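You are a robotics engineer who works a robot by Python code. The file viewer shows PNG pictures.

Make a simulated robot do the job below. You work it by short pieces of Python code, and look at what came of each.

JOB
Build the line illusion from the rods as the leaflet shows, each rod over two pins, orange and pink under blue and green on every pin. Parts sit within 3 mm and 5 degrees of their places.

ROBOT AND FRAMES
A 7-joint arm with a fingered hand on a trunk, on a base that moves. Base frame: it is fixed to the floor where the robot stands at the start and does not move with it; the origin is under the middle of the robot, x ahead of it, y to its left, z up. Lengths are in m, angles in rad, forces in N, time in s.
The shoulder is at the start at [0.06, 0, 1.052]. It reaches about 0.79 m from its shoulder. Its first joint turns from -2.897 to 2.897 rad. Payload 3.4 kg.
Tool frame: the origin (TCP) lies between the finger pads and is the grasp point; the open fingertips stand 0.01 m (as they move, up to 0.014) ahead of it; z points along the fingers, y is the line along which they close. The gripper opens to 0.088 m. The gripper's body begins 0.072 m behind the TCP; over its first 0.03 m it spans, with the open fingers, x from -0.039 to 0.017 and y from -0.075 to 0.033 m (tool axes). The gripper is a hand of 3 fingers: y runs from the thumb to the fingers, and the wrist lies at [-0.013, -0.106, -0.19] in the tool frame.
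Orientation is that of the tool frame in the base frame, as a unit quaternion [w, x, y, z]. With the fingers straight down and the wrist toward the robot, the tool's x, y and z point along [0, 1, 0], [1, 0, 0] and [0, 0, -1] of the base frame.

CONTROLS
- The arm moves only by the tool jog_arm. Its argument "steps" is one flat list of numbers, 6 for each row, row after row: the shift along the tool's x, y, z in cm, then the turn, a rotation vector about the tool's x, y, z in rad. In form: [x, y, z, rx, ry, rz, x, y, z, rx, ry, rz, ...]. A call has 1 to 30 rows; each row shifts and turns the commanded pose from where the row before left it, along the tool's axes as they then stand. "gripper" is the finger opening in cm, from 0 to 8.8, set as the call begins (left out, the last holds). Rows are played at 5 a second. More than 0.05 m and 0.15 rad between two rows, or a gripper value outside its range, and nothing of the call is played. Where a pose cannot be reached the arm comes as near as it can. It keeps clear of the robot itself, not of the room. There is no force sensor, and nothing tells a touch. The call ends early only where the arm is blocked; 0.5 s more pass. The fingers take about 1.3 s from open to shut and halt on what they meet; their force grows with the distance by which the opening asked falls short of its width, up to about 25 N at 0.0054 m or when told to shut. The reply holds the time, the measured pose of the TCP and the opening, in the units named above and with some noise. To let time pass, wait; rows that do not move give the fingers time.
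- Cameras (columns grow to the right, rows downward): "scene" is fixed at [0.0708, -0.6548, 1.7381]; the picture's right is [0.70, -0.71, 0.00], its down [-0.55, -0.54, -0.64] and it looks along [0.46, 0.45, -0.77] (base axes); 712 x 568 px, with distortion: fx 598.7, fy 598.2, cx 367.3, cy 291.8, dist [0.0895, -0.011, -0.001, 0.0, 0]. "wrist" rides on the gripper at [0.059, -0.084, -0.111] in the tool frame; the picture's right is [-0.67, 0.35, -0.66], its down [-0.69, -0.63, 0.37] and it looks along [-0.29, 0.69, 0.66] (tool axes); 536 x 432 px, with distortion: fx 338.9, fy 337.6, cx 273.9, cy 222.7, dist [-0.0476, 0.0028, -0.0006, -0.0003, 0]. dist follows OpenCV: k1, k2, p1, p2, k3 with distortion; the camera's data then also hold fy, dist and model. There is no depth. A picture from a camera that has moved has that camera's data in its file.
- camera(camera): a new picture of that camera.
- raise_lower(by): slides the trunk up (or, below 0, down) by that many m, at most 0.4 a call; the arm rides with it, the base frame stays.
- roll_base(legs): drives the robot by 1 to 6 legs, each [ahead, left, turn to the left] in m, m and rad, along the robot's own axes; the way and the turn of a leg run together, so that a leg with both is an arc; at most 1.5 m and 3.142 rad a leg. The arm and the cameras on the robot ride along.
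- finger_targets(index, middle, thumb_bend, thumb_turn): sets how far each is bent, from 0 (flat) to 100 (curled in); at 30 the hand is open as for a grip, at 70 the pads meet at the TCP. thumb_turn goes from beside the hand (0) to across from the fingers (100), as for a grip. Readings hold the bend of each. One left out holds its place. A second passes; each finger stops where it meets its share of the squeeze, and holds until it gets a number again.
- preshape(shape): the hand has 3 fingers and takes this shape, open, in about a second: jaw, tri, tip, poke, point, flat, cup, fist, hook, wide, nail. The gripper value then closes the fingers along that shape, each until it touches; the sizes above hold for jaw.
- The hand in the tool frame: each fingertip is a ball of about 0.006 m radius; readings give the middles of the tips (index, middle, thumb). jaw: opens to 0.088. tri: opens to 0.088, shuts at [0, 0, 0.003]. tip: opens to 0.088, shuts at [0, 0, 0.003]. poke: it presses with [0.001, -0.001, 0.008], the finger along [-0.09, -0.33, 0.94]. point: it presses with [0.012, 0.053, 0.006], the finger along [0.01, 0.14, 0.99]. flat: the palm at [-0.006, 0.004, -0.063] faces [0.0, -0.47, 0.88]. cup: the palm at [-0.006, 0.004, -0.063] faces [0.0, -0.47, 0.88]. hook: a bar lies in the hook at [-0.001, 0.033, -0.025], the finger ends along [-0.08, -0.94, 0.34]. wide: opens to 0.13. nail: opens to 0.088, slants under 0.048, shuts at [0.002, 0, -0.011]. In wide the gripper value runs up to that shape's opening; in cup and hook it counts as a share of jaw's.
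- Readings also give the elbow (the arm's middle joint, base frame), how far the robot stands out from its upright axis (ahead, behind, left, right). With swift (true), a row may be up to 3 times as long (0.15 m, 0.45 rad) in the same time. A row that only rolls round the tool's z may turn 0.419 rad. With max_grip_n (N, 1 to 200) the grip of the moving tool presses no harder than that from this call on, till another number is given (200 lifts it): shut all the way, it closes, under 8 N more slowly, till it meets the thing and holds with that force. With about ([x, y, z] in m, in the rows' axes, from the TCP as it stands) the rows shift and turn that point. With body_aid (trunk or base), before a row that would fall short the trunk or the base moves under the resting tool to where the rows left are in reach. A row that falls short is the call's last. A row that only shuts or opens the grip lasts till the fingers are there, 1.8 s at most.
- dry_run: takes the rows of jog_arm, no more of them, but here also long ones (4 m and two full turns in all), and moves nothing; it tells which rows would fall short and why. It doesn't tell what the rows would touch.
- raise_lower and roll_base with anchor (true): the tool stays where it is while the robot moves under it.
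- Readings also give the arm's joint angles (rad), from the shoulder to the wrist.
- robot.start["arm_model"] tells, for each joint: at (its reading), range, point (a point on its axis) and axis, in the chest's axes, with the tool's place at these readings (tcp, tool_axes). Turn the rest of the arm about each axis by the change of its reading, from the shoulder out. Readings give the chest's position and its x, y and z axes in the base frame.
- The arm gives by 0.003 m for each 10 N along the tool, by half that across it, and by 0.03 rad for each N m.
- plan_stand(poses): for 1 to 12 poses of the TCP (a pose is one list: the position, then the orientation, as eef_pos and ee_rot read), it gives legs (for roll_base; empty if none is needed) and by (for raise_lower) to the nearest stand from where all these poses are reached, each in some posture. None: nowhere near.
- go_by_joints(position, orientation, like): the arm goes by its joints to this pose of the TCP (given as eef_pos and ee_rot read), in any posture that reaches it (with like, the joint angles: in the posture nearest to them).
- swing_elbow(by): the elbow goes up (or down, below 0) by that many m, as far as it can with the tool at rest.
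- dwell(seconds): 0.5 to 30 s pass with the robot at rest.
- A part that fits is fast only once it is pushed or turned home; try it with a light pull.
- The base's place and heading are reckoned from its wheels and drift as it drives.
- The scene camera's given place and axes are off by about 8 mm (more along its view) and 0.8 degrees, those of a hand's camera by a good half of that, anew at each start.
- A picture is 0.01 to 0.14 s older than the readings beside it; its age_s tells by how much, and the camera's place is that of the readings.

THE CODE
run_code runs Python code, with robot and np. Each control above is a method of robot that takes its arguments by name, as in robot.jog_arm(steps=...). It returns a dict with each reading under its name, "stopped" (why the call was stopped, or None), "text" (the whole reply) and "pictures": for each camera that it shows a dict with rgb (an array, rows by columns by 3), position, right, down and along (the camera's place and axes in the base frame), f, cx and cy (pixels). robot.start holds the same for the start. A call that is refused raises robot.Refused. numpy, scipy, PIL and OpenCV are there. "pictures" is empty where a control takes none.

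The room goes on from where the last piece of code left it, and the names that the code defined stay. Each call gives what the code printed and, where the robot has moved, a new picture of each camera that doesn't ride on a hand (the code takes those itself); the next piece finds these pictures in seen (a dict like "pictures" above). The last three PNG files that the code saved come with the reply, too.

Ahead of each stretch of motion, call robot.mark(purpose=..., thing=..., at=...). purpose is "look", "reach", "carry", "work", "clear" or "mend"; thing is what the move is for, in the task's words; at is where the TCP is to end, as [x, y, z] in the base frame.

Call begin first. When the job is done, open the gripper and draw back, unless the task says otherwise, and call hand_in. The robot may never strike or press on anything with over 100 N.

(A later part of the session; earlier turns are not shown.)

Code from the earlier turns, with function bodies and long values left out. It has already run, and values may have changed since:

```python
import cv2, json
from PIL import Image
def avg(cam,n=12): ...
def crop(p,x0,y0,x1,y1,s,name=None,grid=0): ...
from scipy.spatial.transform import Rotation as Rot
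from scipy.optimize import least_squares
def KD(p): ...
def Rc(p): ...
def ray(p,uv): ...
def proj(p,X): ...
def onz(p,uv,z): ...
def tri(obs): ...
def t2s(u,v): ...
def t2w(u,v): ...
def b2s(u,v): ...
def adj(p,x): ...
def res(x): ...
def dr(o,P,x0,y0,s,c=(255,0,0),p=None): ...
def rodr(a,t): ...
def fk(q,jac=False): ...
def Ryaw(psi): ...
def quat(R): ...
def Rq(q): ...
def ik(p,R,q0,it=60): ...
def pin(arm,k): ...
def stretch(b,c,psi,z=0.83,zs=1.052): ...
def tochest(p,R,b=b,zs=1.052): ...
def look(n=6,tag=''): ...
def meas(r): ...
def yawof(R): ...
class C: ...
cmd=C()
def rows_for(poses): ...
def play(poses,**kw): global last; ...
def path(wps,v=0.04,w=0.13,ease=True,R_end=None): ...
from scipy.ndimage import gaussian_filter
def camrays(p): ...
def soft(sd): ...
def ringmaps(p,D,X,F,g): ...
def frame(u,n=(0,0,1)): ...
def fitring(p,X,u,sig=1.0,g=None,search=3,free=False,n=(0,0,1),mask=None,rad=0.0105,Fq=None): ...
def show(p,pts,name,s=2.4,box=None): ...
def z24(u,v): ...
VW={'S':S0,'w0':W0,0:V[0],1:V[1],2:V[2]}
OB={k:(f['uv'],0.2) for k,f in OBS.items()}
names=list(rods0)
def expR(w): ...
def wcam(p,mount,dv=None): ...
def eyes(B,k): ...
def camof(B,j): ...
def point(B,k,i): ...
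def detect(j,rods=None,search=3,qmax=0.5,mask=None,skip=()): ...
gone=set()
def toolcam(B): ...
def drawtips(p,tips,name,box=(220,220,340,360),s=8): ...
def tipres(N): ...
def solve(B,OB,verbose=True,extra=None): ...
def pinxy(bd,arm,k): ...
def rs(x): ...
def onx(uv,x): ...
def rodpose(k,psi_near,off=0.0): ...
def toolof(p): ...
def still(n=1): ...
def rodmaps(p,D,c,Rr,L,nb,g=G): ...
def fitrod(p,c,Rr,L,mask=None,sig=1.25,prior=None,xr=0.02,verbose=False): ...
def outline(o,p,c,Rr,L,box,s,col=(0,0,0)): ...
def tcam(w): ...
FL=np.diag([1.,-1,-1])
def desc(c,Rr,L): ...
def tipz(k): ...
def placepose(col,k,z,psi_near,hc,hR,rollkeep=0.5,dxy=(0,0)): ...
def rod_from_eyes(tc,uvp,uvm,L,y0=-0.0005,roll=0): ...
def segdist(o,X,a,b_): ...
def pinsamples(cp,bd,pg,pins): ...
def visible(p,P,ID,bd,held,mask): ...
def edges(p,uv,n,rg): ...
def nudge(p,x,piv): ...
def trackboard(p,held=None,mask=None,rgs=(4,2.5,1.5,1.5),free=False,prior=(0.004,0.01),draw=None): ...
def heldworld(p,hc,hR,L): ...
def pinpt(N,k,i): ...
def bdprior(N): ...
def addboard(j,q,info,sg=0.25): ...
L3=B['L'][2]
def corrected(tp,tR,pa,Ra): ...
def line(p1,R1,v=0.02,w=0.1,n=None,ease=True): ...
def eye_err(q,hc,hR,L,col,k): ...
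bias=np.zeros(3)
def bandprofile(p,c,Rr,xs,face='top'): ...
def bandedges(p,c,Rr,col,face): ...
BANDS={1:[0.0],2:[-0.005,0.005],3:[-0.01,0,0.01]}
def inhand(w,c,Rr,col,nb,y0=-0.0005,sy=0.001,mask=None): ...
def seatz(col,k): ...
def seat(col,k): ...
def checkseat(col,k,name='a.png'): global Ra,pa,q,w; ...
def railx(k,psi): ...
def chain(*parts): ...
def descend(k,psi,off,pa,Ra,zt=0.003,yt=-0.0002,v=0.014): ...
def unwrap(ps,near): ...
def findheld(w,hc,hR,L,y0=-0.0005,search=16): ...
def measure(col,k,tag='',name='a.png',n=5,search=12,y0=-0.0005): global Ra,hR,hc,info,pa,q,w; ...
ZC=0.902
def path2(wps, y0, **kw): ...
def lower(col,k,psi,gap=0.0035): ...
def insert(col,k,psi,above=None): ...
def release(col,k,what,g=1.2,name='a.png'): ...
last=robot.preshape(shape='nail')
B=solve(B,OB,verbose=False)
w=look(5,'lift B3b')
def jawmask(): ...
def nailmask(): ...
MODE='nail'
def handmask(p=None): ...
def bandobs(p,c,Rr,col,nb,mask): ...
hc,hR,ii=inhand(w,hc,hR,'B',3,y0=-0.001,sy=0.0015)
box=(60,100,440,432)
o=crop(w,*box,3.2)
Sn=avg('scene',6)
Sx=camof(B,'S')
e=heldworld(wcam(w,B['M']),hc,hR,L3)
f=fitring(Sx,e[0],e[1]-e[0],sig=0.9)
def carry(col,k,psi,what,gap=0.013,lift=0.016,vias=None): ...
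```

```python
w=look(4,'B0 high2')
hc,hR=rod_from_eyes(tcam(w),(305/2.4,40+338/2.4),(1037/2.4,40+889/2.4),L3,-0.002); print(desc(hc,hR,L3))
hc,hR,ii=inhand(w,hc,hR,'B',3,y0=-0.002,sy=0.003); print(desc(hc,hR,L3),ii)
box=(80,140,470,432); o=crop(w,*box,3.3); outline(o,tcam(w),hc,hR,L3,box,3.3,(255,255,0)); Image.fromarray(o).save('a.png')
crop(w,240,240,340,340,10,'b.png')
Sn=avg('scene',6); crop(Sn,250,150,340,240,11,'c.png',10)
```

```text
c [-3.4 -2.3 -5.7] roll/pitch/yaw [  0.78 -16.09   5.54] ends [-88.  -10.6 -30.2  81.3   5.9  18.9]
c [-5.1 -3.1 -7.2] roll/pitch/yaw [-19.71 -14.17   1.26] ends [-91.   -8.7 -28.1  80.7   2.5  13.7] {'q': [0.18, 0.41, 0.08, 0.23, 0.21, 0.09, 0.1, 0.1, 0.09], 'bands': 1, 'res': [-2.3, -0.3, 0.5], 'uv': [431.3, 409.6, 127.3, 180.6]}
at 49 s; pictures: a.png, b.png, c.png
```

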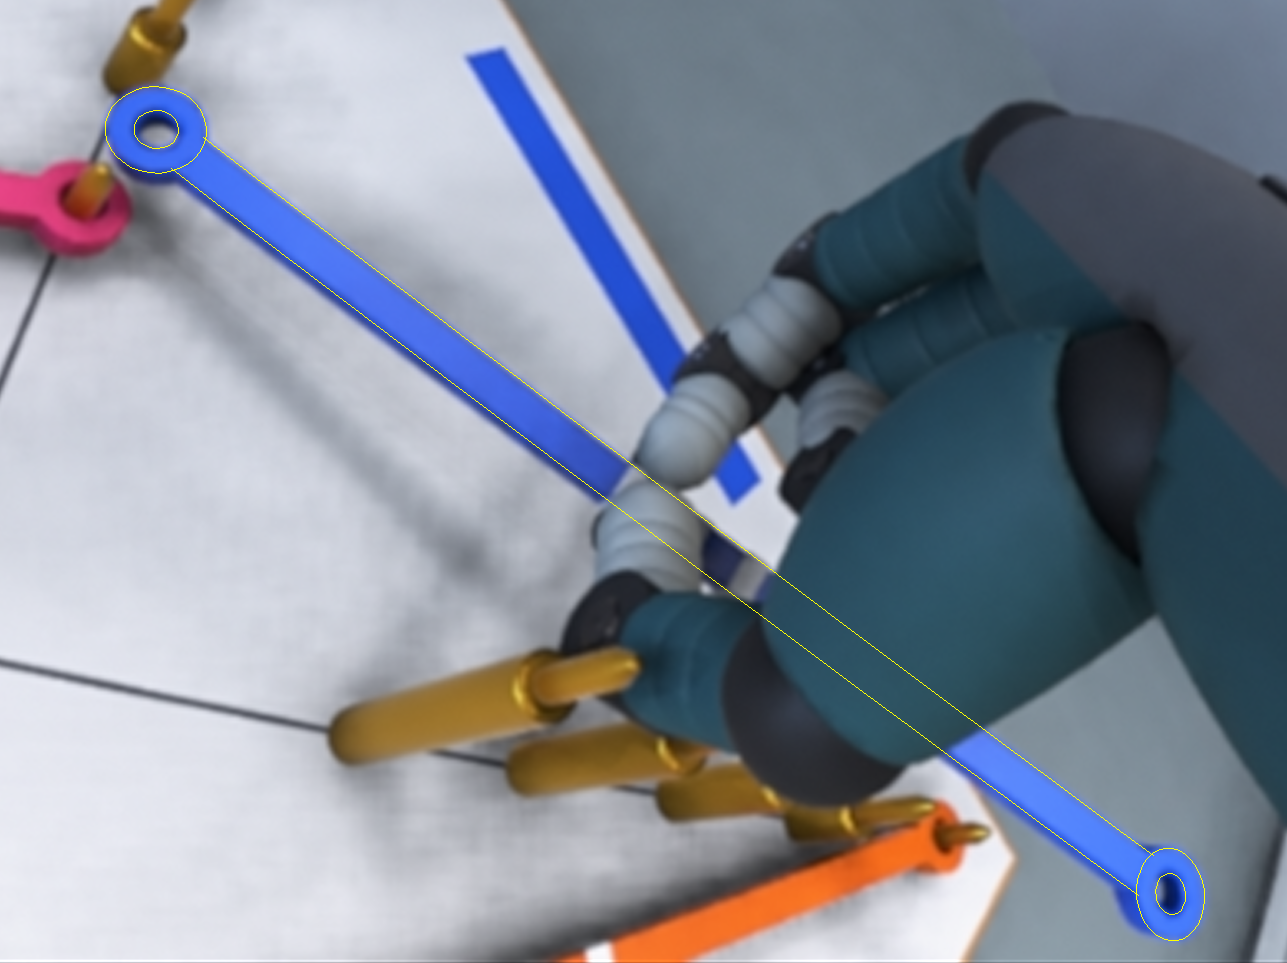

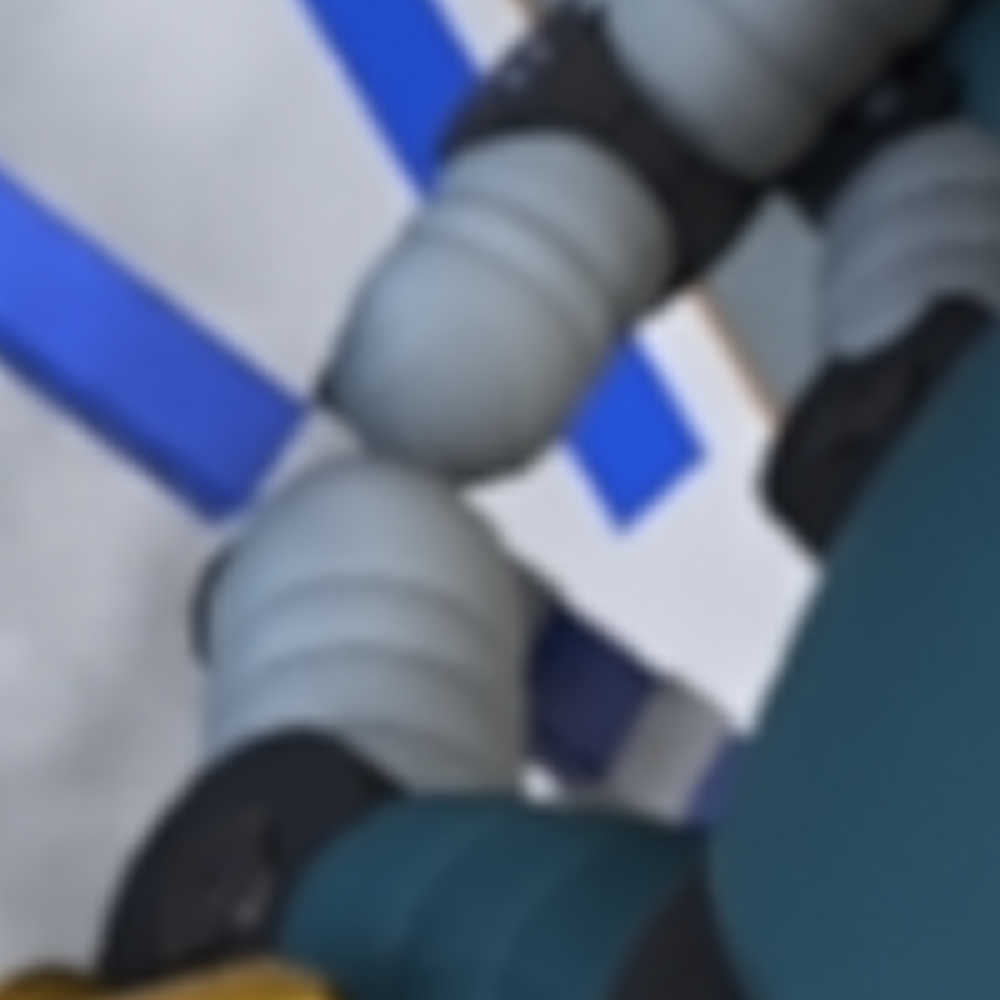

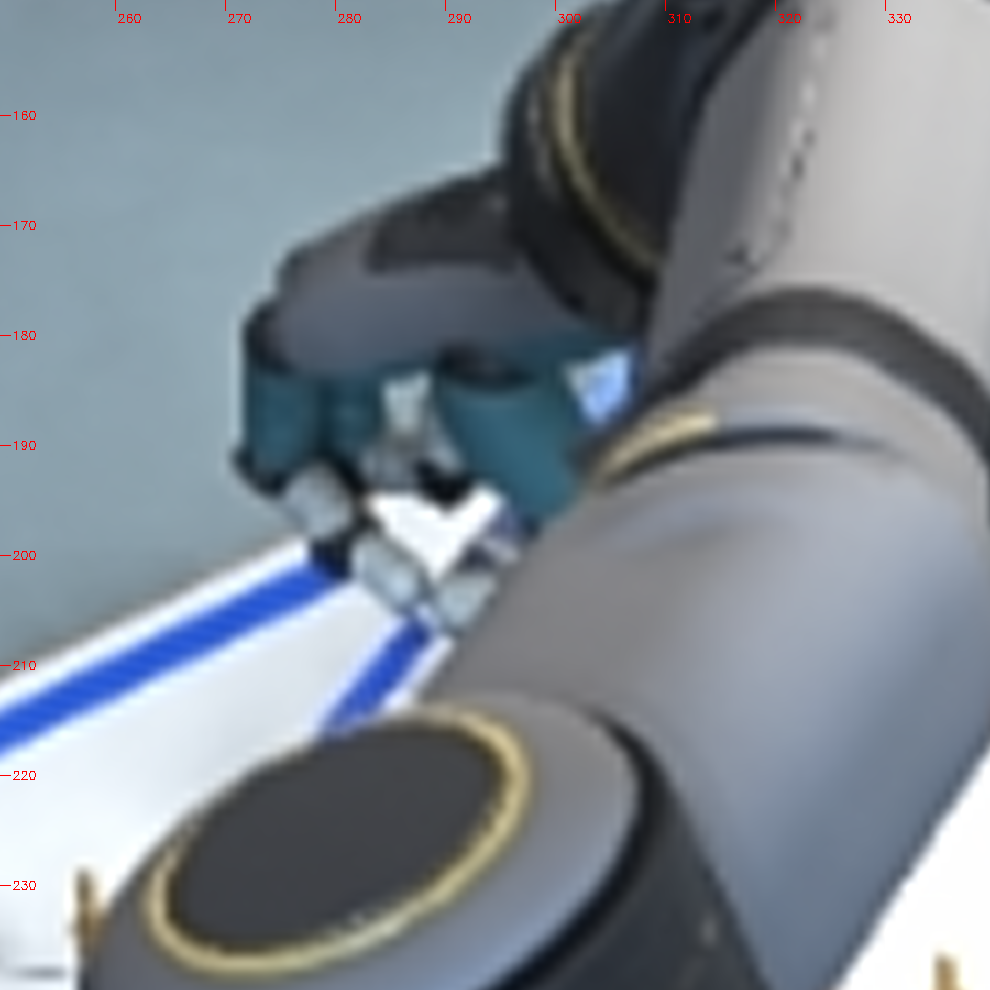

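```python
def rodtarget(c,u,psi,hc,hR,rollkeep):
    u=np.array(u,float); u*=np.sign(u@Ryaw(psi)[:,0]); roll=Rot.from_matrix(hR@FL).as_rotvec()[0]
    R=frame(u)@expR([roll*rollkeep,0,0])@hR.T; return np.array(c)-R@hc,R
e=eyes(B,'P3a'); u=(e[1]-e[0])/np.linalg.norm(e[1]-e[0]); spot=e.mean(0)+u*0.031+np.array([0,0.001,0])
tp,tR=rodtarget(spot+[0,0,0.03],u,81,hc,hR,0.6); print(tp,yawof(tR))
robot.mark(purpose='mend',thing='long blue rod',at=[float(x) for x in tp-[0,0,0.026]])
p0=cmd.p.copy(); y0=yawof(cmd.R)
ps_=chain(lambda:line(p0+[0,0,0.064],cmd.R,n=4,ease=False),lambda:path2([((0.635,0.0,0.918),98),((tp[0],tp[1]+0.03,0.90),yawof(tR)+2),(tp,yawof(tR))],y0,R_end=tR,v=0.032))
print(len(ps_),robot.dry_run(steps=rows_for(ps_))['text'])
play(ps_); cmd.psi=yawof(tR); print(last['fingertips'])
w=look(4,'mend hover'); crop(w,0,0,536,432,2.4,'a.png')
hc,hR,ii=inhand(w,hc,hR,'B',3,y0=-0.002,sy=0.003); print(desc(hc,hR,L3),ii)
```

```text
[ 0.6186 -0.1931  0.8428] 84.1308766147266
17 every row is in reach
fingertips at the last pose, as now bent (base frame): [[0.62, -0.187, 0.853], [0.638, -0.192, 0.888], [0.619, -0.201, 0.856]]
t 53.2 at [ 0.6194 -0.1927  0.8443] yaw 84.14 err mm [0.8 0.4 1.5] deg [-0.25  0.09  0.  ] gap 0.0009 stop None
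[[0.0035, 0.0053, -0.0095], [-0.0067, -0.0018, -0.0477], [0.0031, -0.009, -0.0105]]
c [-4.8 -2.5 -7.4] roll/pitch/yaw [-13.05 -14.62   0.04] ends [-90.5  -5.1 -29.5  80.8   0.1  14.8] {'q': [0.18, 0.14, 0.14, 0.14, 0.08, 0.09, 0.19, 0.14], 'bands': 1, 'res': [0.9, -0.1, -0.2], 'uv': [433.8, 401.8, 122.7, 184.6]}
at 53 s; pictures: scene, a.png
```

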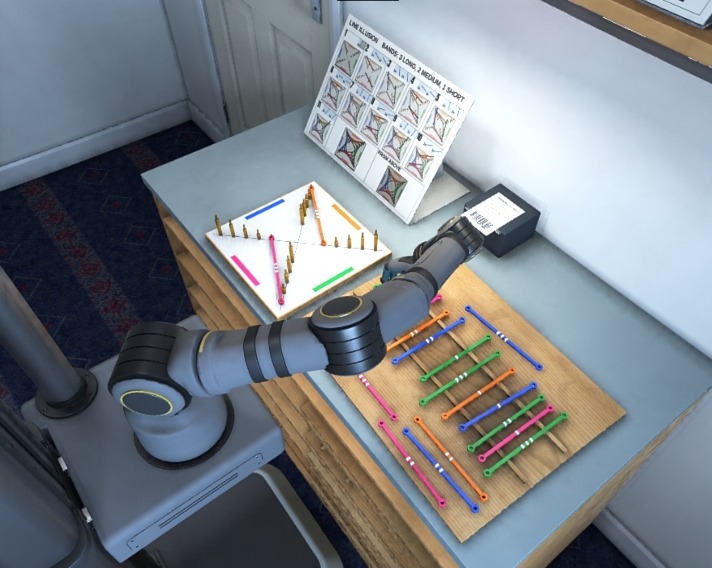

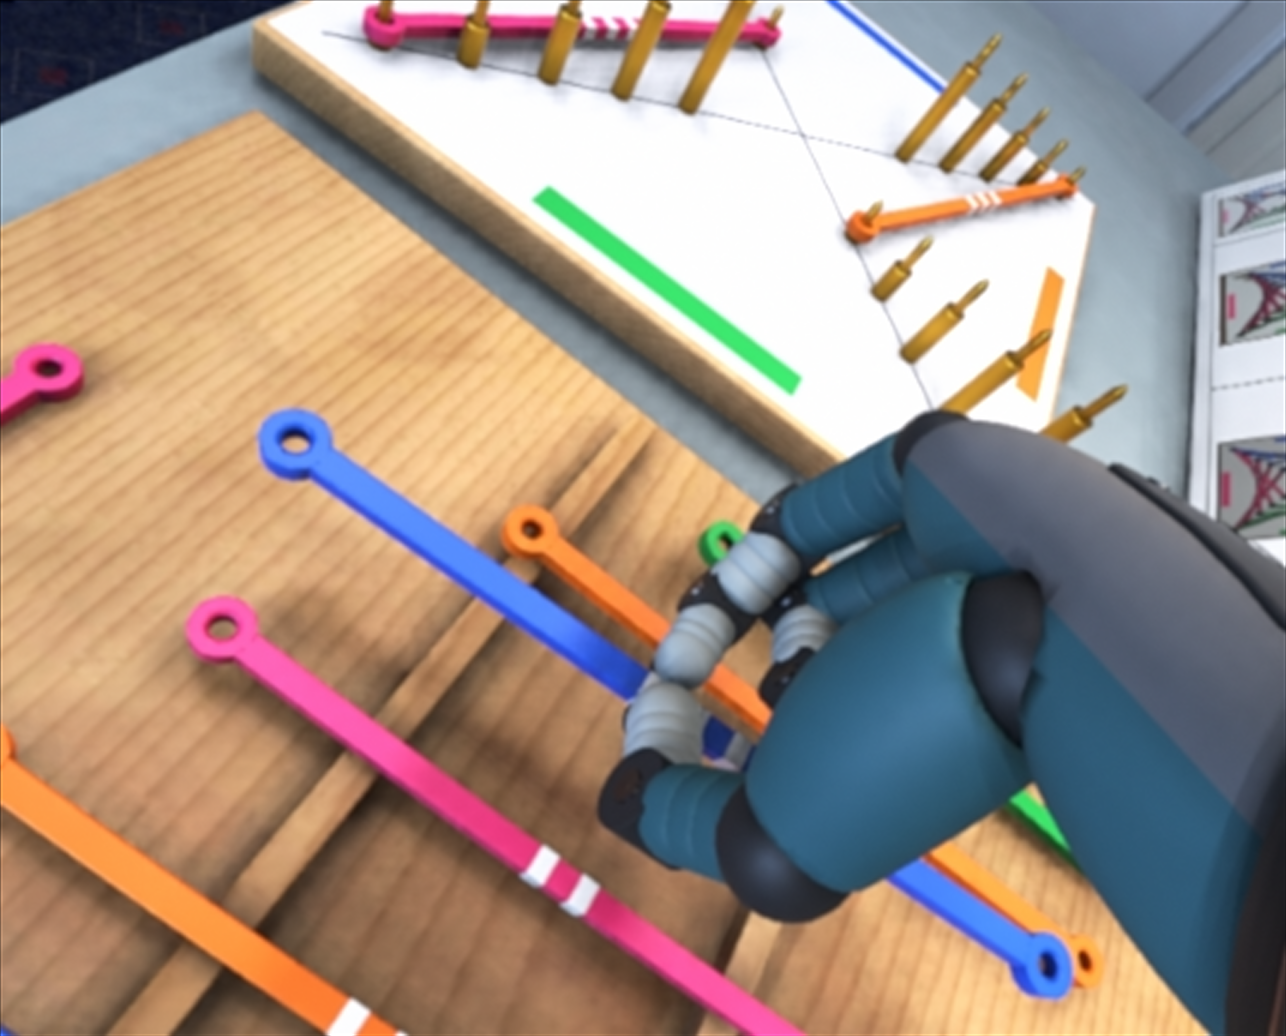

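```python
VW[9]=w; print(detect(9,rods=['O3a','P2a','P3b'],search=5,skip=[('O3a',1)]))
p=camof(B,9); q,info=trackboard(p,heldworld(p,hc,hR,L3),handmask()); print(info['n'],info['mad'],info['x'])
print([(o_[1:],(proj(q,point(B,*o_[1:]))[0]-OB[o_][0]).round(1)) for o_ in OB if o_[0]==9])
addboard(9,q,info,0.3); pa,Ra=toolof(q)
tp,tR=rodtarget(spot+[0,0,0.003],u,81,hc,hR,0.45)
play(line(*corrected(tp,tR,pa,Ra),v=0.012))
play(still(1),gripper=1.2)
play(line(cmd.p+[0,0,0.04],Ryaw(80.5),n=3))
last=robot.preshape(shape='jaw'); MODE='jaw'
w=look(5,'mend open'); crop(w,0,0,536,432,2.4,'a.png')
```

```text
[('O3a', 0, 0.32), ('P2a', 0, 0.18), ('P3b', 0, 0.2)]
323 0.20045064393027923 [ 0.0003  0.0007 -0.0009  0.0005 -0.0007 -0.0021]
[(('O3a', 0), array([-0.6,  1.3])), (('P2a', 0), array([-0.,  0.])), (('P3b', 0), array([-0.5, -0. ]))]
t 54.2 at [ 0.6182 -0.1938  0.8181] yaw 82.23 err mm [ 1.1 -0.4  2.6] deg [-0.32 -0.01  0.09] gap 0.0009 stop None
t 55.7 at [ 0.6187 -0.1937  0.8182] yaw 82.22 err mm [ 1.6 -0.3  2.7] deg [-0.33 -0.12  0.1 ] gap 0.0112 stop None
t 56.8 at [ 0.6167 -0.1942  0.8571] yaw 80.60 err mm [-0.4 -0.8  1.6] deg [-0.23  0.02  0.1 ] gap 0.0118 stop None
at 58 s; pictures: scene, a.png
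```

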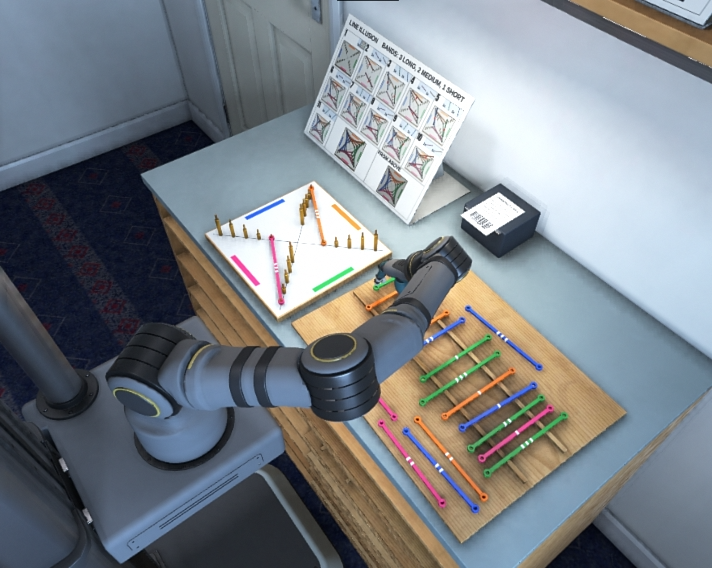

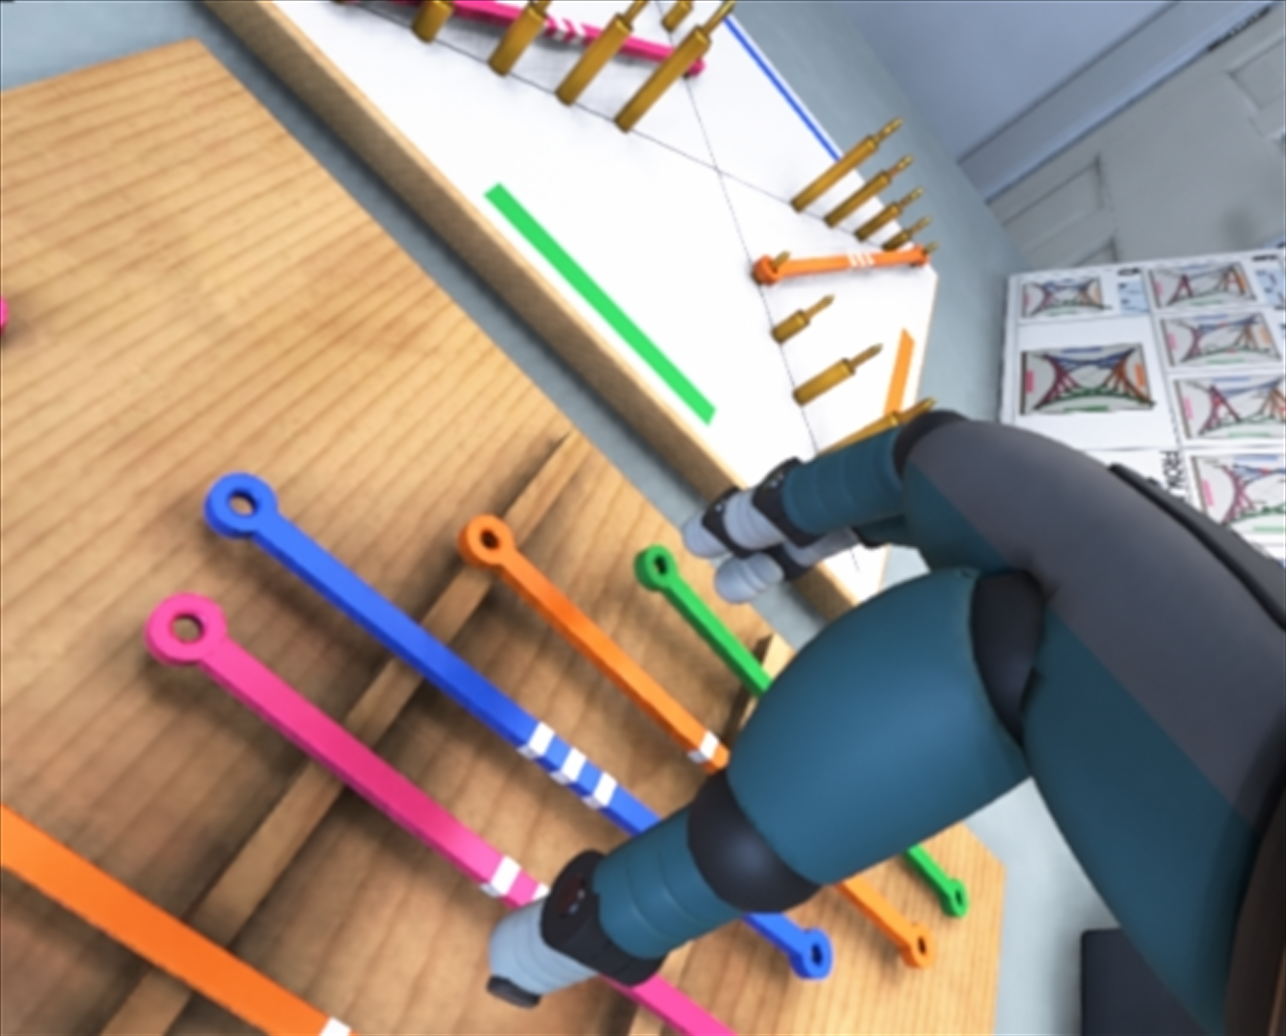

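```python
VW[10]=w; names.append('B3c'); pw=wcam(w,B['M'])
X=onz(pw,[z24(241,507),z24(808,953)],B['z'][1]); print(X,np.linalg.norm(X[1]-X[0])); d=X[1]-X[0]
B['rod']['B3c']=np.r_[X.mean(0)[:2],np.arctan2(d[1],d[0]),0,0]
mk=np.zeros((432,536),np.uint8); cv2.fillPoly(mk,[(np.array([(675,520),(790,450),(940,400),(1286,560),(1286,1036),(1190,1036),(1025,780),(815,910),(540,1015),(480,990),(490,930),(690,790)])/2.4).astype(np.int32)],1); mk=mk>0
print(detect(10,search=5,mask=mk)); q,info=trackboard(pw,None,mk); addboard(10,q,info,0.3)
B=solve(B,OB); pa,Ra=toolof(camof(B,10)); print((eyes(B,'B3c')-pa)@Ra*1000,pa-cmd.p)
def bandobs(p,c,Rr,col,nb,mask):
    out=[]; ch={'O':2,'P':1,'G':0,'B':0}[col]; o=Rr.T@(p['position']-c); sg=np.sign(o[1])
    for x0 in BANDS[nb]:
        xt=(c+Rr[:,0]*x0)[0]; both=xt>0.0095 or (MODE=='nail' and -0.0165<xt<-0.011)
        if not(both or xt>0.0038): continue
        for face in('top','side') if both else ('top',):
            xs=x0+np.arange(-0.004 if both else 0.0008,0.004,0.0001); I=bandprofile(p,c,Rr,xs,face); g=gaussian_filter(I[:,ch],3,order=1,mode='nearest')
            f=lambda i:xs[i]+0.00005*(g[i-1]-g[i+1])/(g[i-1]-2*g[i]+g[i+1]); i,j=g.argmax(),g.argmin()
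            loc=np.array([0,sg*0.0008,0.002]) if face=='top' else np.array([0,sg*0.003,0])
            if not 2<j<len(xs)-3: continue
            if both:
                if not 0<i<len(xs)-1: continue
                a,b_=f(i),f(j)
                if 0.0038<b_-a<0.0048: out.append((loc+[x0,0,0],proj(p,c+Rr@(loc+[(a+b_)/2-(0 if face=='top' else 5e-5),0,0]))[0],0.2 if face=='top' else 0.3))
            elif g[j]<-2: out.append((loc+[x0+0.00215,0,0],proj(p,c+Rr@(loc+[f(j),0,0]))[0],0.35))
    return out
```

```text
[[ 0.5359 -0.1844  0.8189]
 [ 0.7103 -0.207   0.8189]] 0.17584192792164913
[('G2a', 0, 0.18), ('G2a', 1, 0.16), ('O3a', 0, 0.31), ('O3a', 1, 0.33), ('P2a', 0, 0.18), ('B3c', 0, 0.15), ('B3c', 1, 0.17)]
S 77 rms px 0.14 [] 
w0 28 rms px 0.13 [] [ 0.72 -0.32 -0.37 -0.06 -0.12 -0.25]
0 33 rms px 0.13 [] [-1.46 -0.83  0.01 -0.06  0.04 -0.01]
1 19 rms px 0.07 [] [ 0.54 -0.43  0.37 -0.03 -0.09 -0.07]
2 11 rms px 0.06 [] [ 0.25  1.08  0.26 -0.02 -0.05 -0.04]
3 5 rms px 0.06 [] [ 0.91  0.82 -0.31  0.04  0.01 -0.  ]
4 6 rms px 0.04 [] [-0.74  0.26 -0.02  0.01  0.03 -0.03]
5 14 rms px 0.01 [] [ 0.14 -0.02  0.49  0.08 -0.07  0.05]
6 35 rms px 0.14 [(('O3a', 0), [0.5, -1.0])] [ 1.11 -0.78  0.21 -0.06 -0.02  0.02]
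7 16 rms px 0.01 [] [-0.88 -0.18 -1.07  0.05 -0.01 -0.03]
8 4 rms px 0.04 [] [-0.53 -0.06  0.7  -0.   -0.03  0.15]
9 33 rms px 0.05 [] [ 0.1   0.44 -0.68  0.02 -0.03 -0.09]
10 37 rms px 0.08 [] [ 0.7  -0.26 -0.1  -0.03 -0.01 -0.07]
chi2 141.87226788292844 tips [-1.1 -2.1 -0.  -0.2  0.2 -0.1  1.   0.3 -1.4 -1.6  0.8 -0.9]
S [-0.0097  0.0012  0.0155 -0.0185 -0.0001 -0.0024] +- [0.0011 0.0011 0.0013 0.0009 0.0012 0.001 ]
M [-0.0015 -0.0061 -0.0091  0.0036 -0.0014  0.0063] +- [0.0003 0.0003 0.0004 0.0012 0.0011 0.0011]
z [0.8108 0.819 ] +- [0.0005 0.0005]
L [0.1584 0.1633 0.1771] +- [0. 0. 0.]
bd [ 0.6022  0.0739 -0.1252  0.8185  0.028   0.0184  0.0105] +- [0.0004 0.0003 0.0011 0.0005 0.     0.0001 0.    ]
[[ 81.0228  -3.9711  37.0864]
 [-95.9382   2.7106  37.2736]] [-0.0001 -0.0005  0.0006]
at 58 s; pictures: none, as the robot has not moved
```

```python
c,ps=rodpose('B3c',81,-0.0055); off=pa-cmd.p; dps=yawof(Ra)-yawof(cmd.R)
play(line(c+[0,0,0.022]-off,Ryaw(ps-dps),n=4),gripper=1.2); cmd.psi=ps; print(last['fingertips'])
def local(k,w,search=4,others=True):
    """camera pose from the rods in view, by their known places"""
    p=wcam(w,B['M'],np.r_[bias,0,0,0]); piv=toolof(p)[0]; mk=handmask(); X=[];U=[];Sg=[];nm=[]
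    for kk in ([n for n in names if n not in gone] if others else [k]):
        e=eyes(B,kk)
        for i in(0,1):
            uv=proj(p,e[i])[0]
            if not(6<uv[0]<530 and 6<uv[1]<424) or (e[i]-p['position'])@p['along']<0.6*np.linalg.norm(e[i]-p['position']) or mk[int(uv[1]),int(uv[0])] or np.linalg.norm(e[i]-p['position'])>0.33: continue
            f=fitring(p,e[i],e[1-i]-e[i],sig=1.25,search=search,mask=mk)
            if f and f['q']<0.5: X.append(e[i]);U.append(f['uv']);Sg.append(0.25 if kk==k else 0.8);nm.append((kk,i))
    X=np.array(X);U=np.array(U);Sg=np.array(Sg)
    o=least_squares(lambda x:np.r_[((proj(nudge(p,x,piv),X)-U)/Sg[:,None]).ravel(),x/np.repeat([0.001,0.003],3)],np.zeros(6),x_scale=1e-3,loss='soft_l1',f_scale=2)
    q=nudge(p,o.x,piv); pa,Ra=toolof(q)
    print(' local:',[(n,np.round(r_,1).tolist()) for n,r_ in zip(nm,proj(q,X)-U) if n[0]==k or np.abs(r_).max()>1.2],len(nm),'rod in tool',((eyes(B,k)-pa)@Ra*1000).round(1).ravel(),'act-cmd',((pa-cmd.p)*1000).round(1))
    assert sum(n[0]==k for n in nm)>=1
    return q,pa,Ra
def grip(k,off,name='a.png'):
    global hc,hR,w
    play(still(1),gripper=0,max_grip_n=10); nb=int(k[1]); L=B['L'][nb-1]
    w=look(4,'grip '+k); hc,hR=findheld(w,np.array([off,-0.0005,0.002]),FL,L,search=8); hc,hR,ii=inhand(w,hc,hR,k[0],nb); print(' grip:',desc(hc,hR,L),ii,last['fingertips']); gone.add(k)
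    box=(0,80,440,432); o=crop(w,*box,2.2); outline(o,tcam(w),hc,hR,L,box,2.2); Image.fromarray(o).save(name)
w=look(4,'hover B3c'); q,pa,Ra=local('B3c',w)
descend('B3c',81,-0.0055,pa,Ra); grip('B3c',-0.0055)
```

```text
t 59.1 at [ 0.6189 -0.1958  0.8415] yaw 82.66 err mm [-0.1 -1.1  1.2] deg [-0.23  0.01 -0.  ] gap 0.0141 stop None
[[0.0054, 0.0132, 0.0042], [-0.0095, 0.0142, 0.004], [-0.0002, -0.0128, 0.0025]]
 local: [(('B3c', 0), [0.1, 0.0]), (('B3c', 1), [-0.0, 0.0])] 6 rod in tool [ 83.4   0.7  21.9 -93.7   0.2  21.8] act-cmd [ 0.1 -0.9  0.5]
t 60.2 at [ 0.6193 -0.1947  0.8216] yaw 82.66 err mm [ 0.6 -0.7  0.2] deg [-0.23  0.01  0.16] gap 0.0108 stop None
t 61.3 at [ 0.6192 -0.1946  0.8216] yaw 82.66 err mm [ 0.5 -0.6  0.2] deg [-0.23  0.01  0.16] gap 0.0011 stop None
 grip: c [-4.9 -0.4  1.7] roll/pitch/yaw [-0.79  0.63 -1.17] ends [-93.5   1.4   2.7  83.6  -2.3   0.8] {'q': [0.19, 0.17, 0.1, 0.1, 0.19, 0.08, 0.1, 0.13, 0.11], 'bands': 1, 'res': [1.2, -0.0, -0.6], 'uv': [382.2, 395.0, 125.4, 167.0]} [[0.0044, 0.0072, 0.0032], [-0.0092, 0.0072, 0.003], [-0.0002, -0.0069, 0.0029]]
at 61 s; pictures: scene, a.png
```

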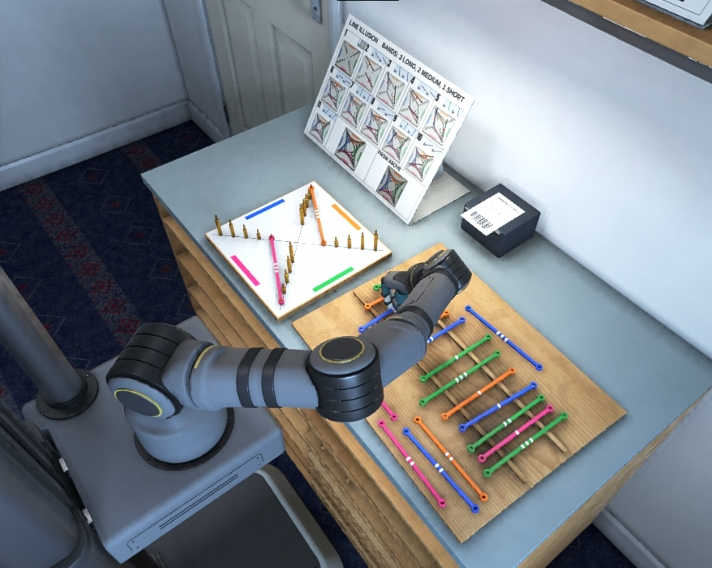

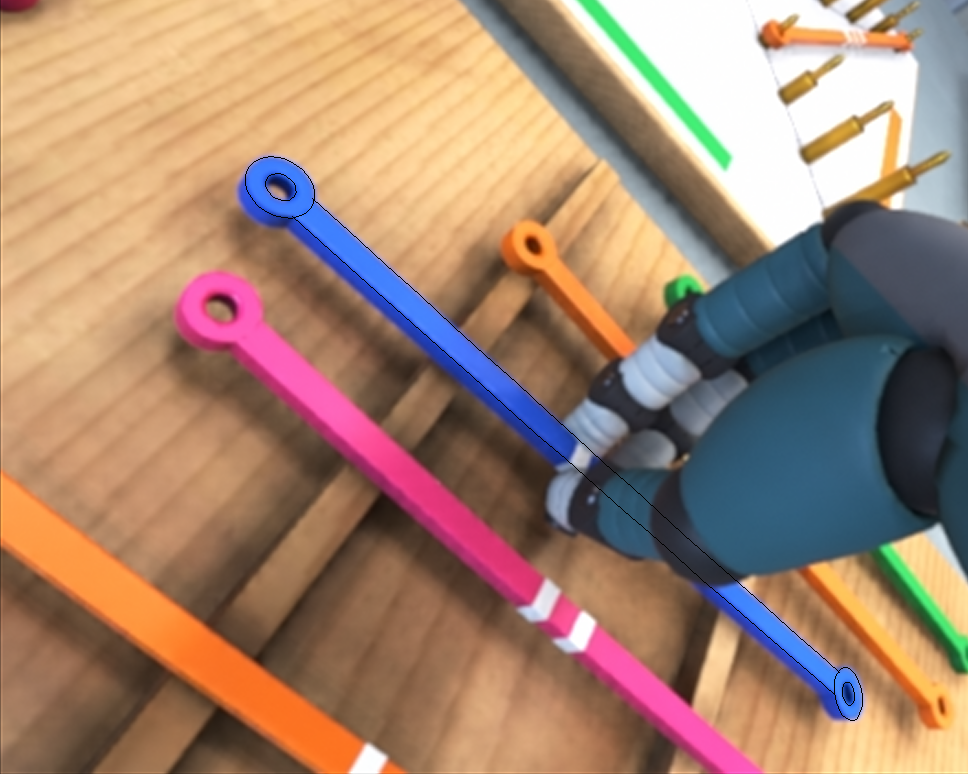

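```python
def carry(col,k,psi,what,gap=0.013,lift=0.016):
    tp,tR=placepose(col,k,tipz(k)+0.002+gap,psi,hc,hR); p0=cmd.p.copy(); y1=unwrap(yawof(tR),psi); y0=unwrap(yawof(cmd.R),cmd.psi)
    robot.mark(purpose='carry',thing=what,at=[float(x) for x in tp-[0,0,gap+0.008]])
    zc=max(ZC+min(0,hc[2]-0.002)*0.6,tp[2]+0.012); d=tp-p0; d[2]=0; D=np.linalg.norm(d); top=np.r_[tp[:2],max(zc-0.006,tp[2])]
    wp=[(np.r_[(p0+d*min(0.2,0.05/D))[:2],zc-0.014],y0+(y1-y0)*0.1),(np.r_[(p0+d*0.5)[:2],zc+0.006],y0+(y1-y0)*0.53),(top,y1)]
    parts=([lambda:line(p0+[0,0,lift],cmd.R,n=2,ease=False)] if lift else [])+[lambda:path2(wp,y0,R_end=tR,w=0.14)]
    dz=top[2]-tp[2]
    if dz>0.002:
        fr=[0.2,0.65,1] if dz>0.025 else ([0.45,1] if dz>0.008 else [1]); parts.append(lambda:[(top+(tp-top)*a,tR) for a in fr])
    ps_=chain(*parts)
    if len(ps_)<=30:
        t=robot.dry_run(steps=rows_for(ps_))['text']
        if 'every row is in reach' not in t: print(t); raise RuntimeError('reach')
    play(ps_); cmd.psi=y1
carry('B',0,109,'long blue rod',gap=0.014); print(last['joint angles'],last['fingertips'])
er=measure('B',0,'B0 high')
```

```text
t 65.7 at [0.6494 0.1452 0.8565] yaw 108.19 err mm [ 2.8 -1.2  1.9] deg [ 0.07 -0.11 -0.03] gap 0.0019 stop None
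[-0.091, 1.41, 1.218, 0.84, -0.592, 1.192, -1.321] [[0.0047, 0.0066, 0.0029], [-0.0094, 0.0073, 0.0034], [-0.0013, -0.0081, 0.0019]]
 hand: c [-5.7 -0.6  1.6] roll/pitch/yaw [-1.97  0.79 -0.15] ends [-94.3  -0.4   2.8  82.8  -0.9   0.4] {'q': [0.24, 0.38, 0.16, 0.11, 0.13, 0.24, 0.09, 0.1, 0.09, 0.1], 'bands': 1, 'res': [-1.7, -0.1, 0.9], 'uv': [382.4, 398.7, 129.5, 166.1]}
 board: n 208 mad 0.21 x [ 1.03  0.19 -0.67  0.09  0.09 -0.03] sd [0.03 0.04 0.09 0.07 0.05 0.02] A0A1A2A3A4D0D1D2D3D4
 eye - tip (mm; z = gap): [[2.94, -1.51, 14.91], [1.75, 1.94, 14.98]]  act-cmd [1.5 0.1 0.8] [ 0.21 -0.08 -0.17]
at 66 s; pictures: scene, a.png
```

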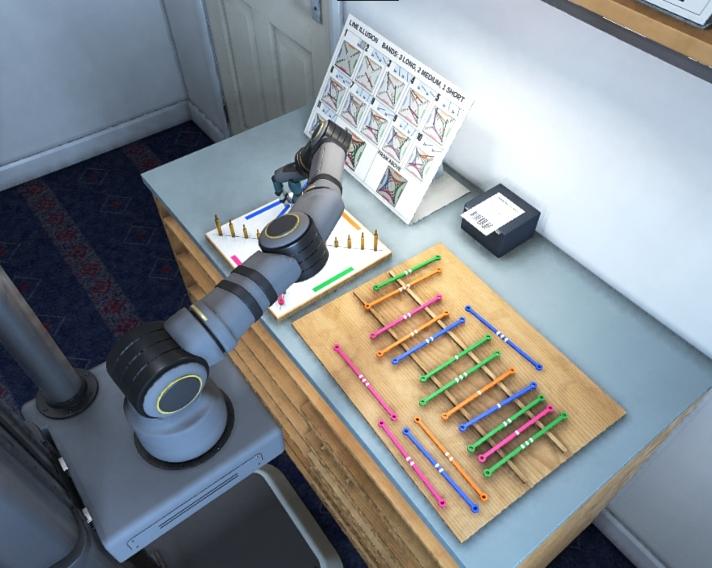

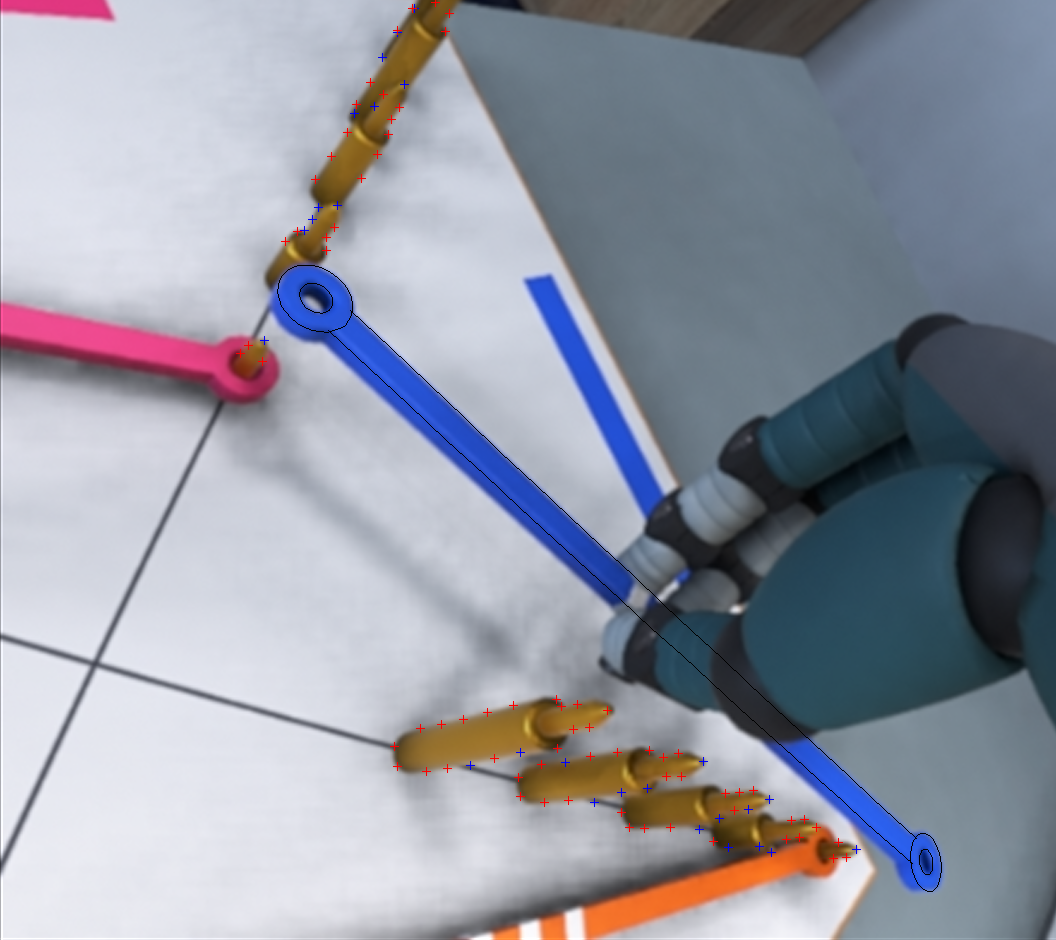

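```python
lower('B',0,109); er=measure('B',0,'B0 low',search=0)
```

```text
t 66.5 at [0.6446 0.1464 0.844 ] yaw 109.11 err mm [0.4 0.3 0.9] deg [-0.14  0.12 -0.29] gap 0.0019 stop None
 hand: c [-5.8 -0.5  1.7] roll/pitch/yaw [-0.78  0.79 -0.15] ends [-94.3  -0.3   2.9  82.8  -0.8   0.5] {'q': [0.3, 0.45, 0.22, 0.23, 0.19, 0.33, 0.11, 0.11, 0.1, 0.1], 'bands': 1, 'res': [-1.3, -0.1, 0.7], 'uv': [382.3, 398.6, 129.6, 166.2]}
 board: n 181 mad 0.17 x [ 1.35  0.9  -0.12  0.01 -0.03  0.02] sd [0.03 0.05 0.09 0.09 0.05 0.03] A0A1A2A3A4D0D1D2D3D4
 eye - tip (mm; z = gap): [[-0.88, -0.43, 3.16], [-0.95, -0.24, 3.85]]  act-cmd [ 0.6 -0.3  0.9] [-0.01  0.09 -0.23]
at 67 s; pictures: scene, a.png
```

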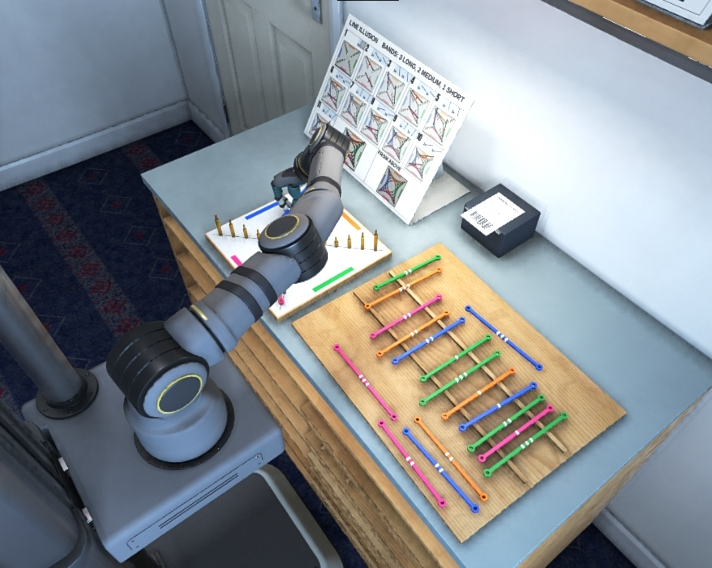

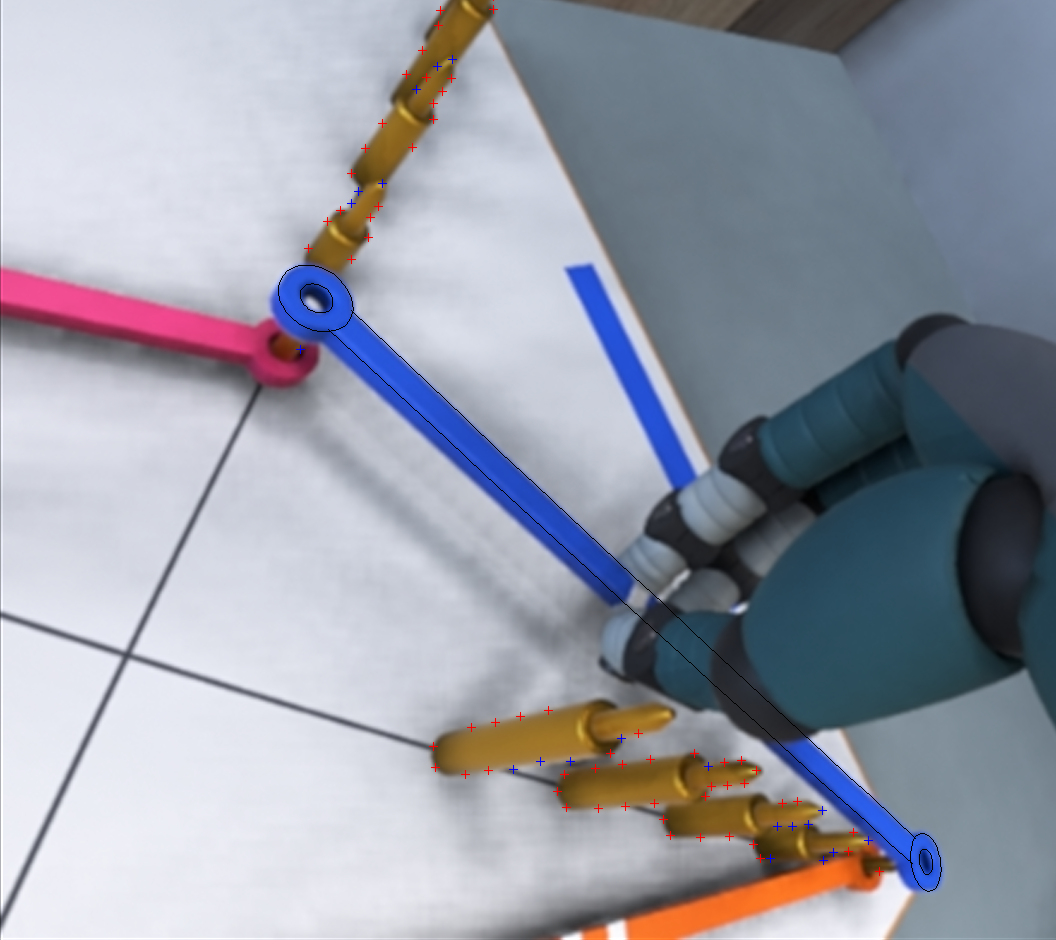

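```python
insert('B',0,109); er=measure('B',0,'B0 in',search=8); print(last['fingertips'])
```

```text
t 67.6 at [0.6453 0.145  0.8322] yaw 109.11 err mm [ 0.4 -1.4  0.5] deg [-0.14  0.12 -0.29] gap 0.0018 stop None
 hand: c [-5.9 -0.6  1.5] roll/pitch/yaw [-2.91  0.54 -0.31] ends [-94.5  -0.1   2.4  82.6  -1.1   0.7] {'q': [0.78, 0.44, 0.65, 0.55, 0.7, 0.68, 0.11, 0.13, 0.11, 0.12], 'bands': 1, 'res': [-1.3, -0.2, 0.7], 'uv': [383.4, 398.4, 129.2, 167.2]}
 board: n 165 mad 0.22 x [-0.1   0.42 -0.1  -0.04  0.09  0.05] sd [0.03 0.05 0.1  0.11 0.05 0.03] A1A2A3A4D1D2D3D4
 eye - tip (mm; z = gap): [[-0.66, 0.36, -8.6], [-0.52, -0.06, -8.45]]  act-cmd [ 0.1 -0.   0.1] [-0.03  0.16 -0.19]
[[0.0046, 0.0061, 0.0036], [-0.0094, 0.0073, 0.0034], [-0.0013, -0.0081, 0.0019]]
at 68 s; pictures: scene, a.png
```

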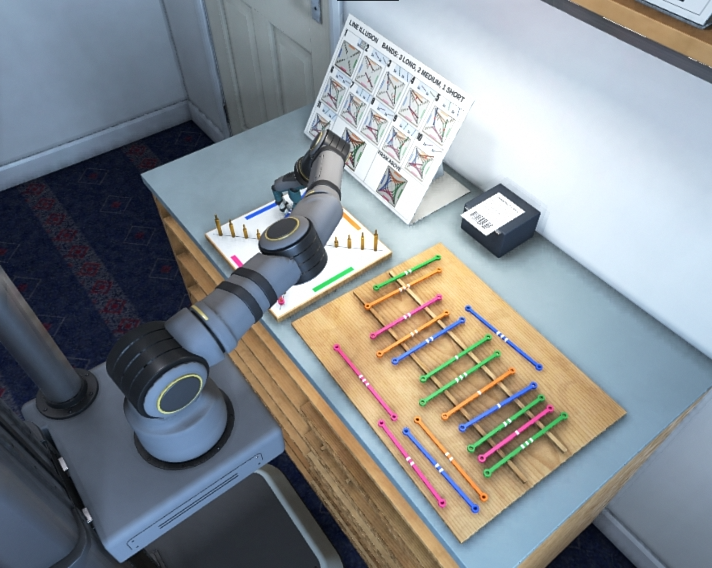

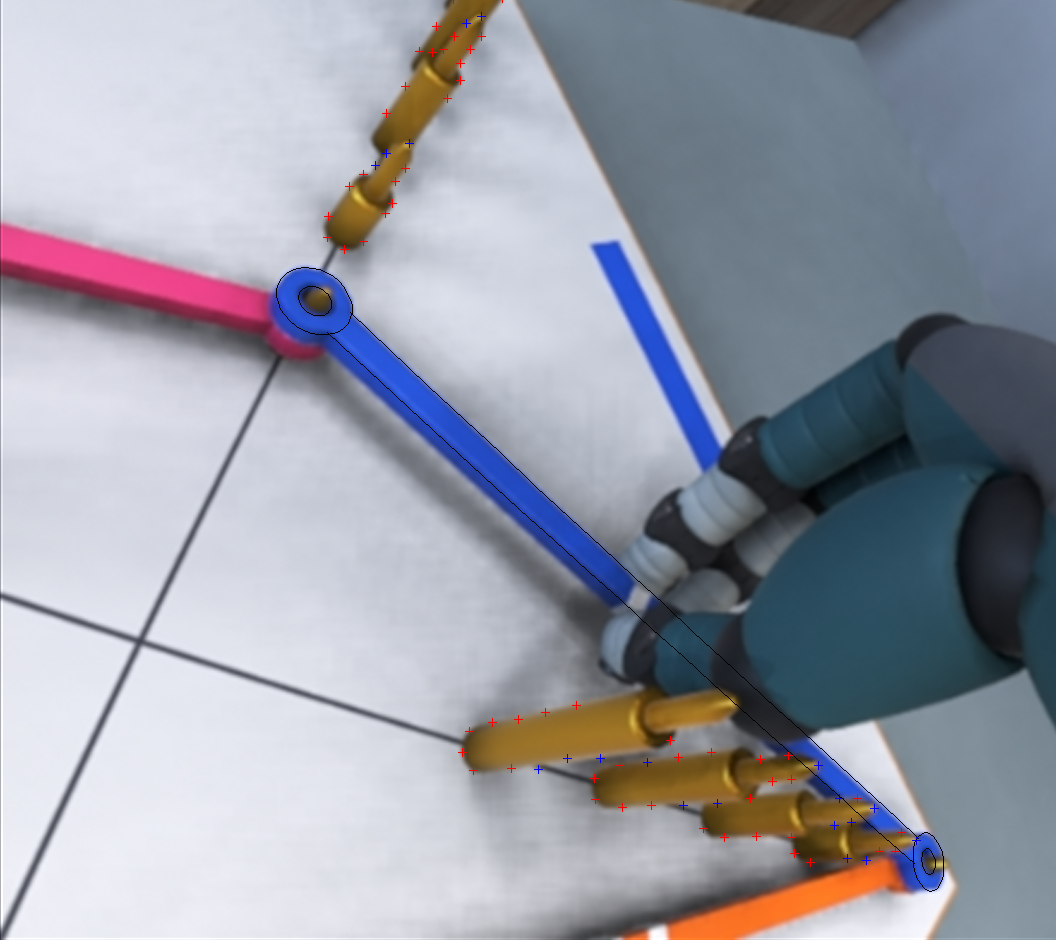

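```python
def goto(k,psi,off,what,hover=0.024,g=None,vias=None,zup=0.892):
    c,ps=rodpose(k,psi,off); p0=cmd.p.copy(); y0=unwrap(yawof(cmd.R),cmd.psi); robot.mark(purpose='reach',thing=what,at=[float(x) for x in c+[0,0,0.003]])
    up=max(zup-p0[2],0.016); d=c-p0; d[2]=0; D=np.linalg.norm(d); zc=max(0.912,p0[2]+up+0.008)
    wp=vias or [(np.r_[(p0+d*0.5)[:2],zc],y0+(ps-y0)*0.5),(np.r_[(c-d*0.03/D)[:2],c[2]+0.06],ps-(ps-y0)*0.07)]
    ps_=chain(lambda:line(p0+[0,0,up],cmd.R,n=int(np.ceil(up/0.021)),ease=False),lambda:path2(wp+[(c+[0,0,hover],ps)],y0,w=0.14))
    t=robot.dry_run(steps=rows_for(ps_[1::2]+ps_[-1:]))['text']
    if 'every row is in reach' not in t: print(t); raise RuntimeError('reach')
    play(ps_,**({} if g is None else dict(gripper=g))); cmd.psi=ps
def fetch(k,psi,off,what,yt=-0.0002,**kw):
    global w,q,pa,Ra
    goto(k,psi,off,what,**kw); w=look(4,'hover '+k); q,pa,Ra=local(k,w,search=6); print(last['fingertips'])
    show(q,[(u_,(0,0,0)) for kk in names if kk not in gone for u_ in proj(q,eyes(B,kk))],'c.png',1.7)
release('B',0,'long blue rod',name='b.png')
fetch('G3b',-99,-0.0055,'long green rod')
```

```text
t 69.0 at [0.6453 0.1449 0.8321] yaw 109.11 err mm [ 0.4 -1.5  0.4] deg [-0.14  0.12 -0.29] gap 0.0114 stop None
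 seat: eye offsets across the sight, mm [([0.2, -1.0], 0.45), ([0.6, -0.9], 0.79)] board n 167 mad 0.29
t 76.0 at [ 0.5721 -0.5378  0.8548] yaw -96.42 err mm [-1.4 -0.8  1.6] deg [ 0.1   0.1  -0.15] gap 0.0113 stop None
t 76.7 at [ 0.5735 -0.544   0.8429] yaw -99.64 err mm [ 0.7 -0.6 -0. ] deg [0.12 0.1  0.12] gap 0.0113 stop None
 local: [(('G3b', 0), [0.0, -0.0]), (('G3b', 1), [0.0, -0.0])] 6 rod in tool [-92.8  -1.6  24.9  84.2  -1.5  24.4] act-cmd [-1.4 -1.4  0.6]
[[0.0055, 0.0105, 0.0028], [-0.0093, 0.0123, 0.0028], [-0.0007, -0.0134, 0.0029]]
at 77 s; pictures: scene, b.png, c.png
```

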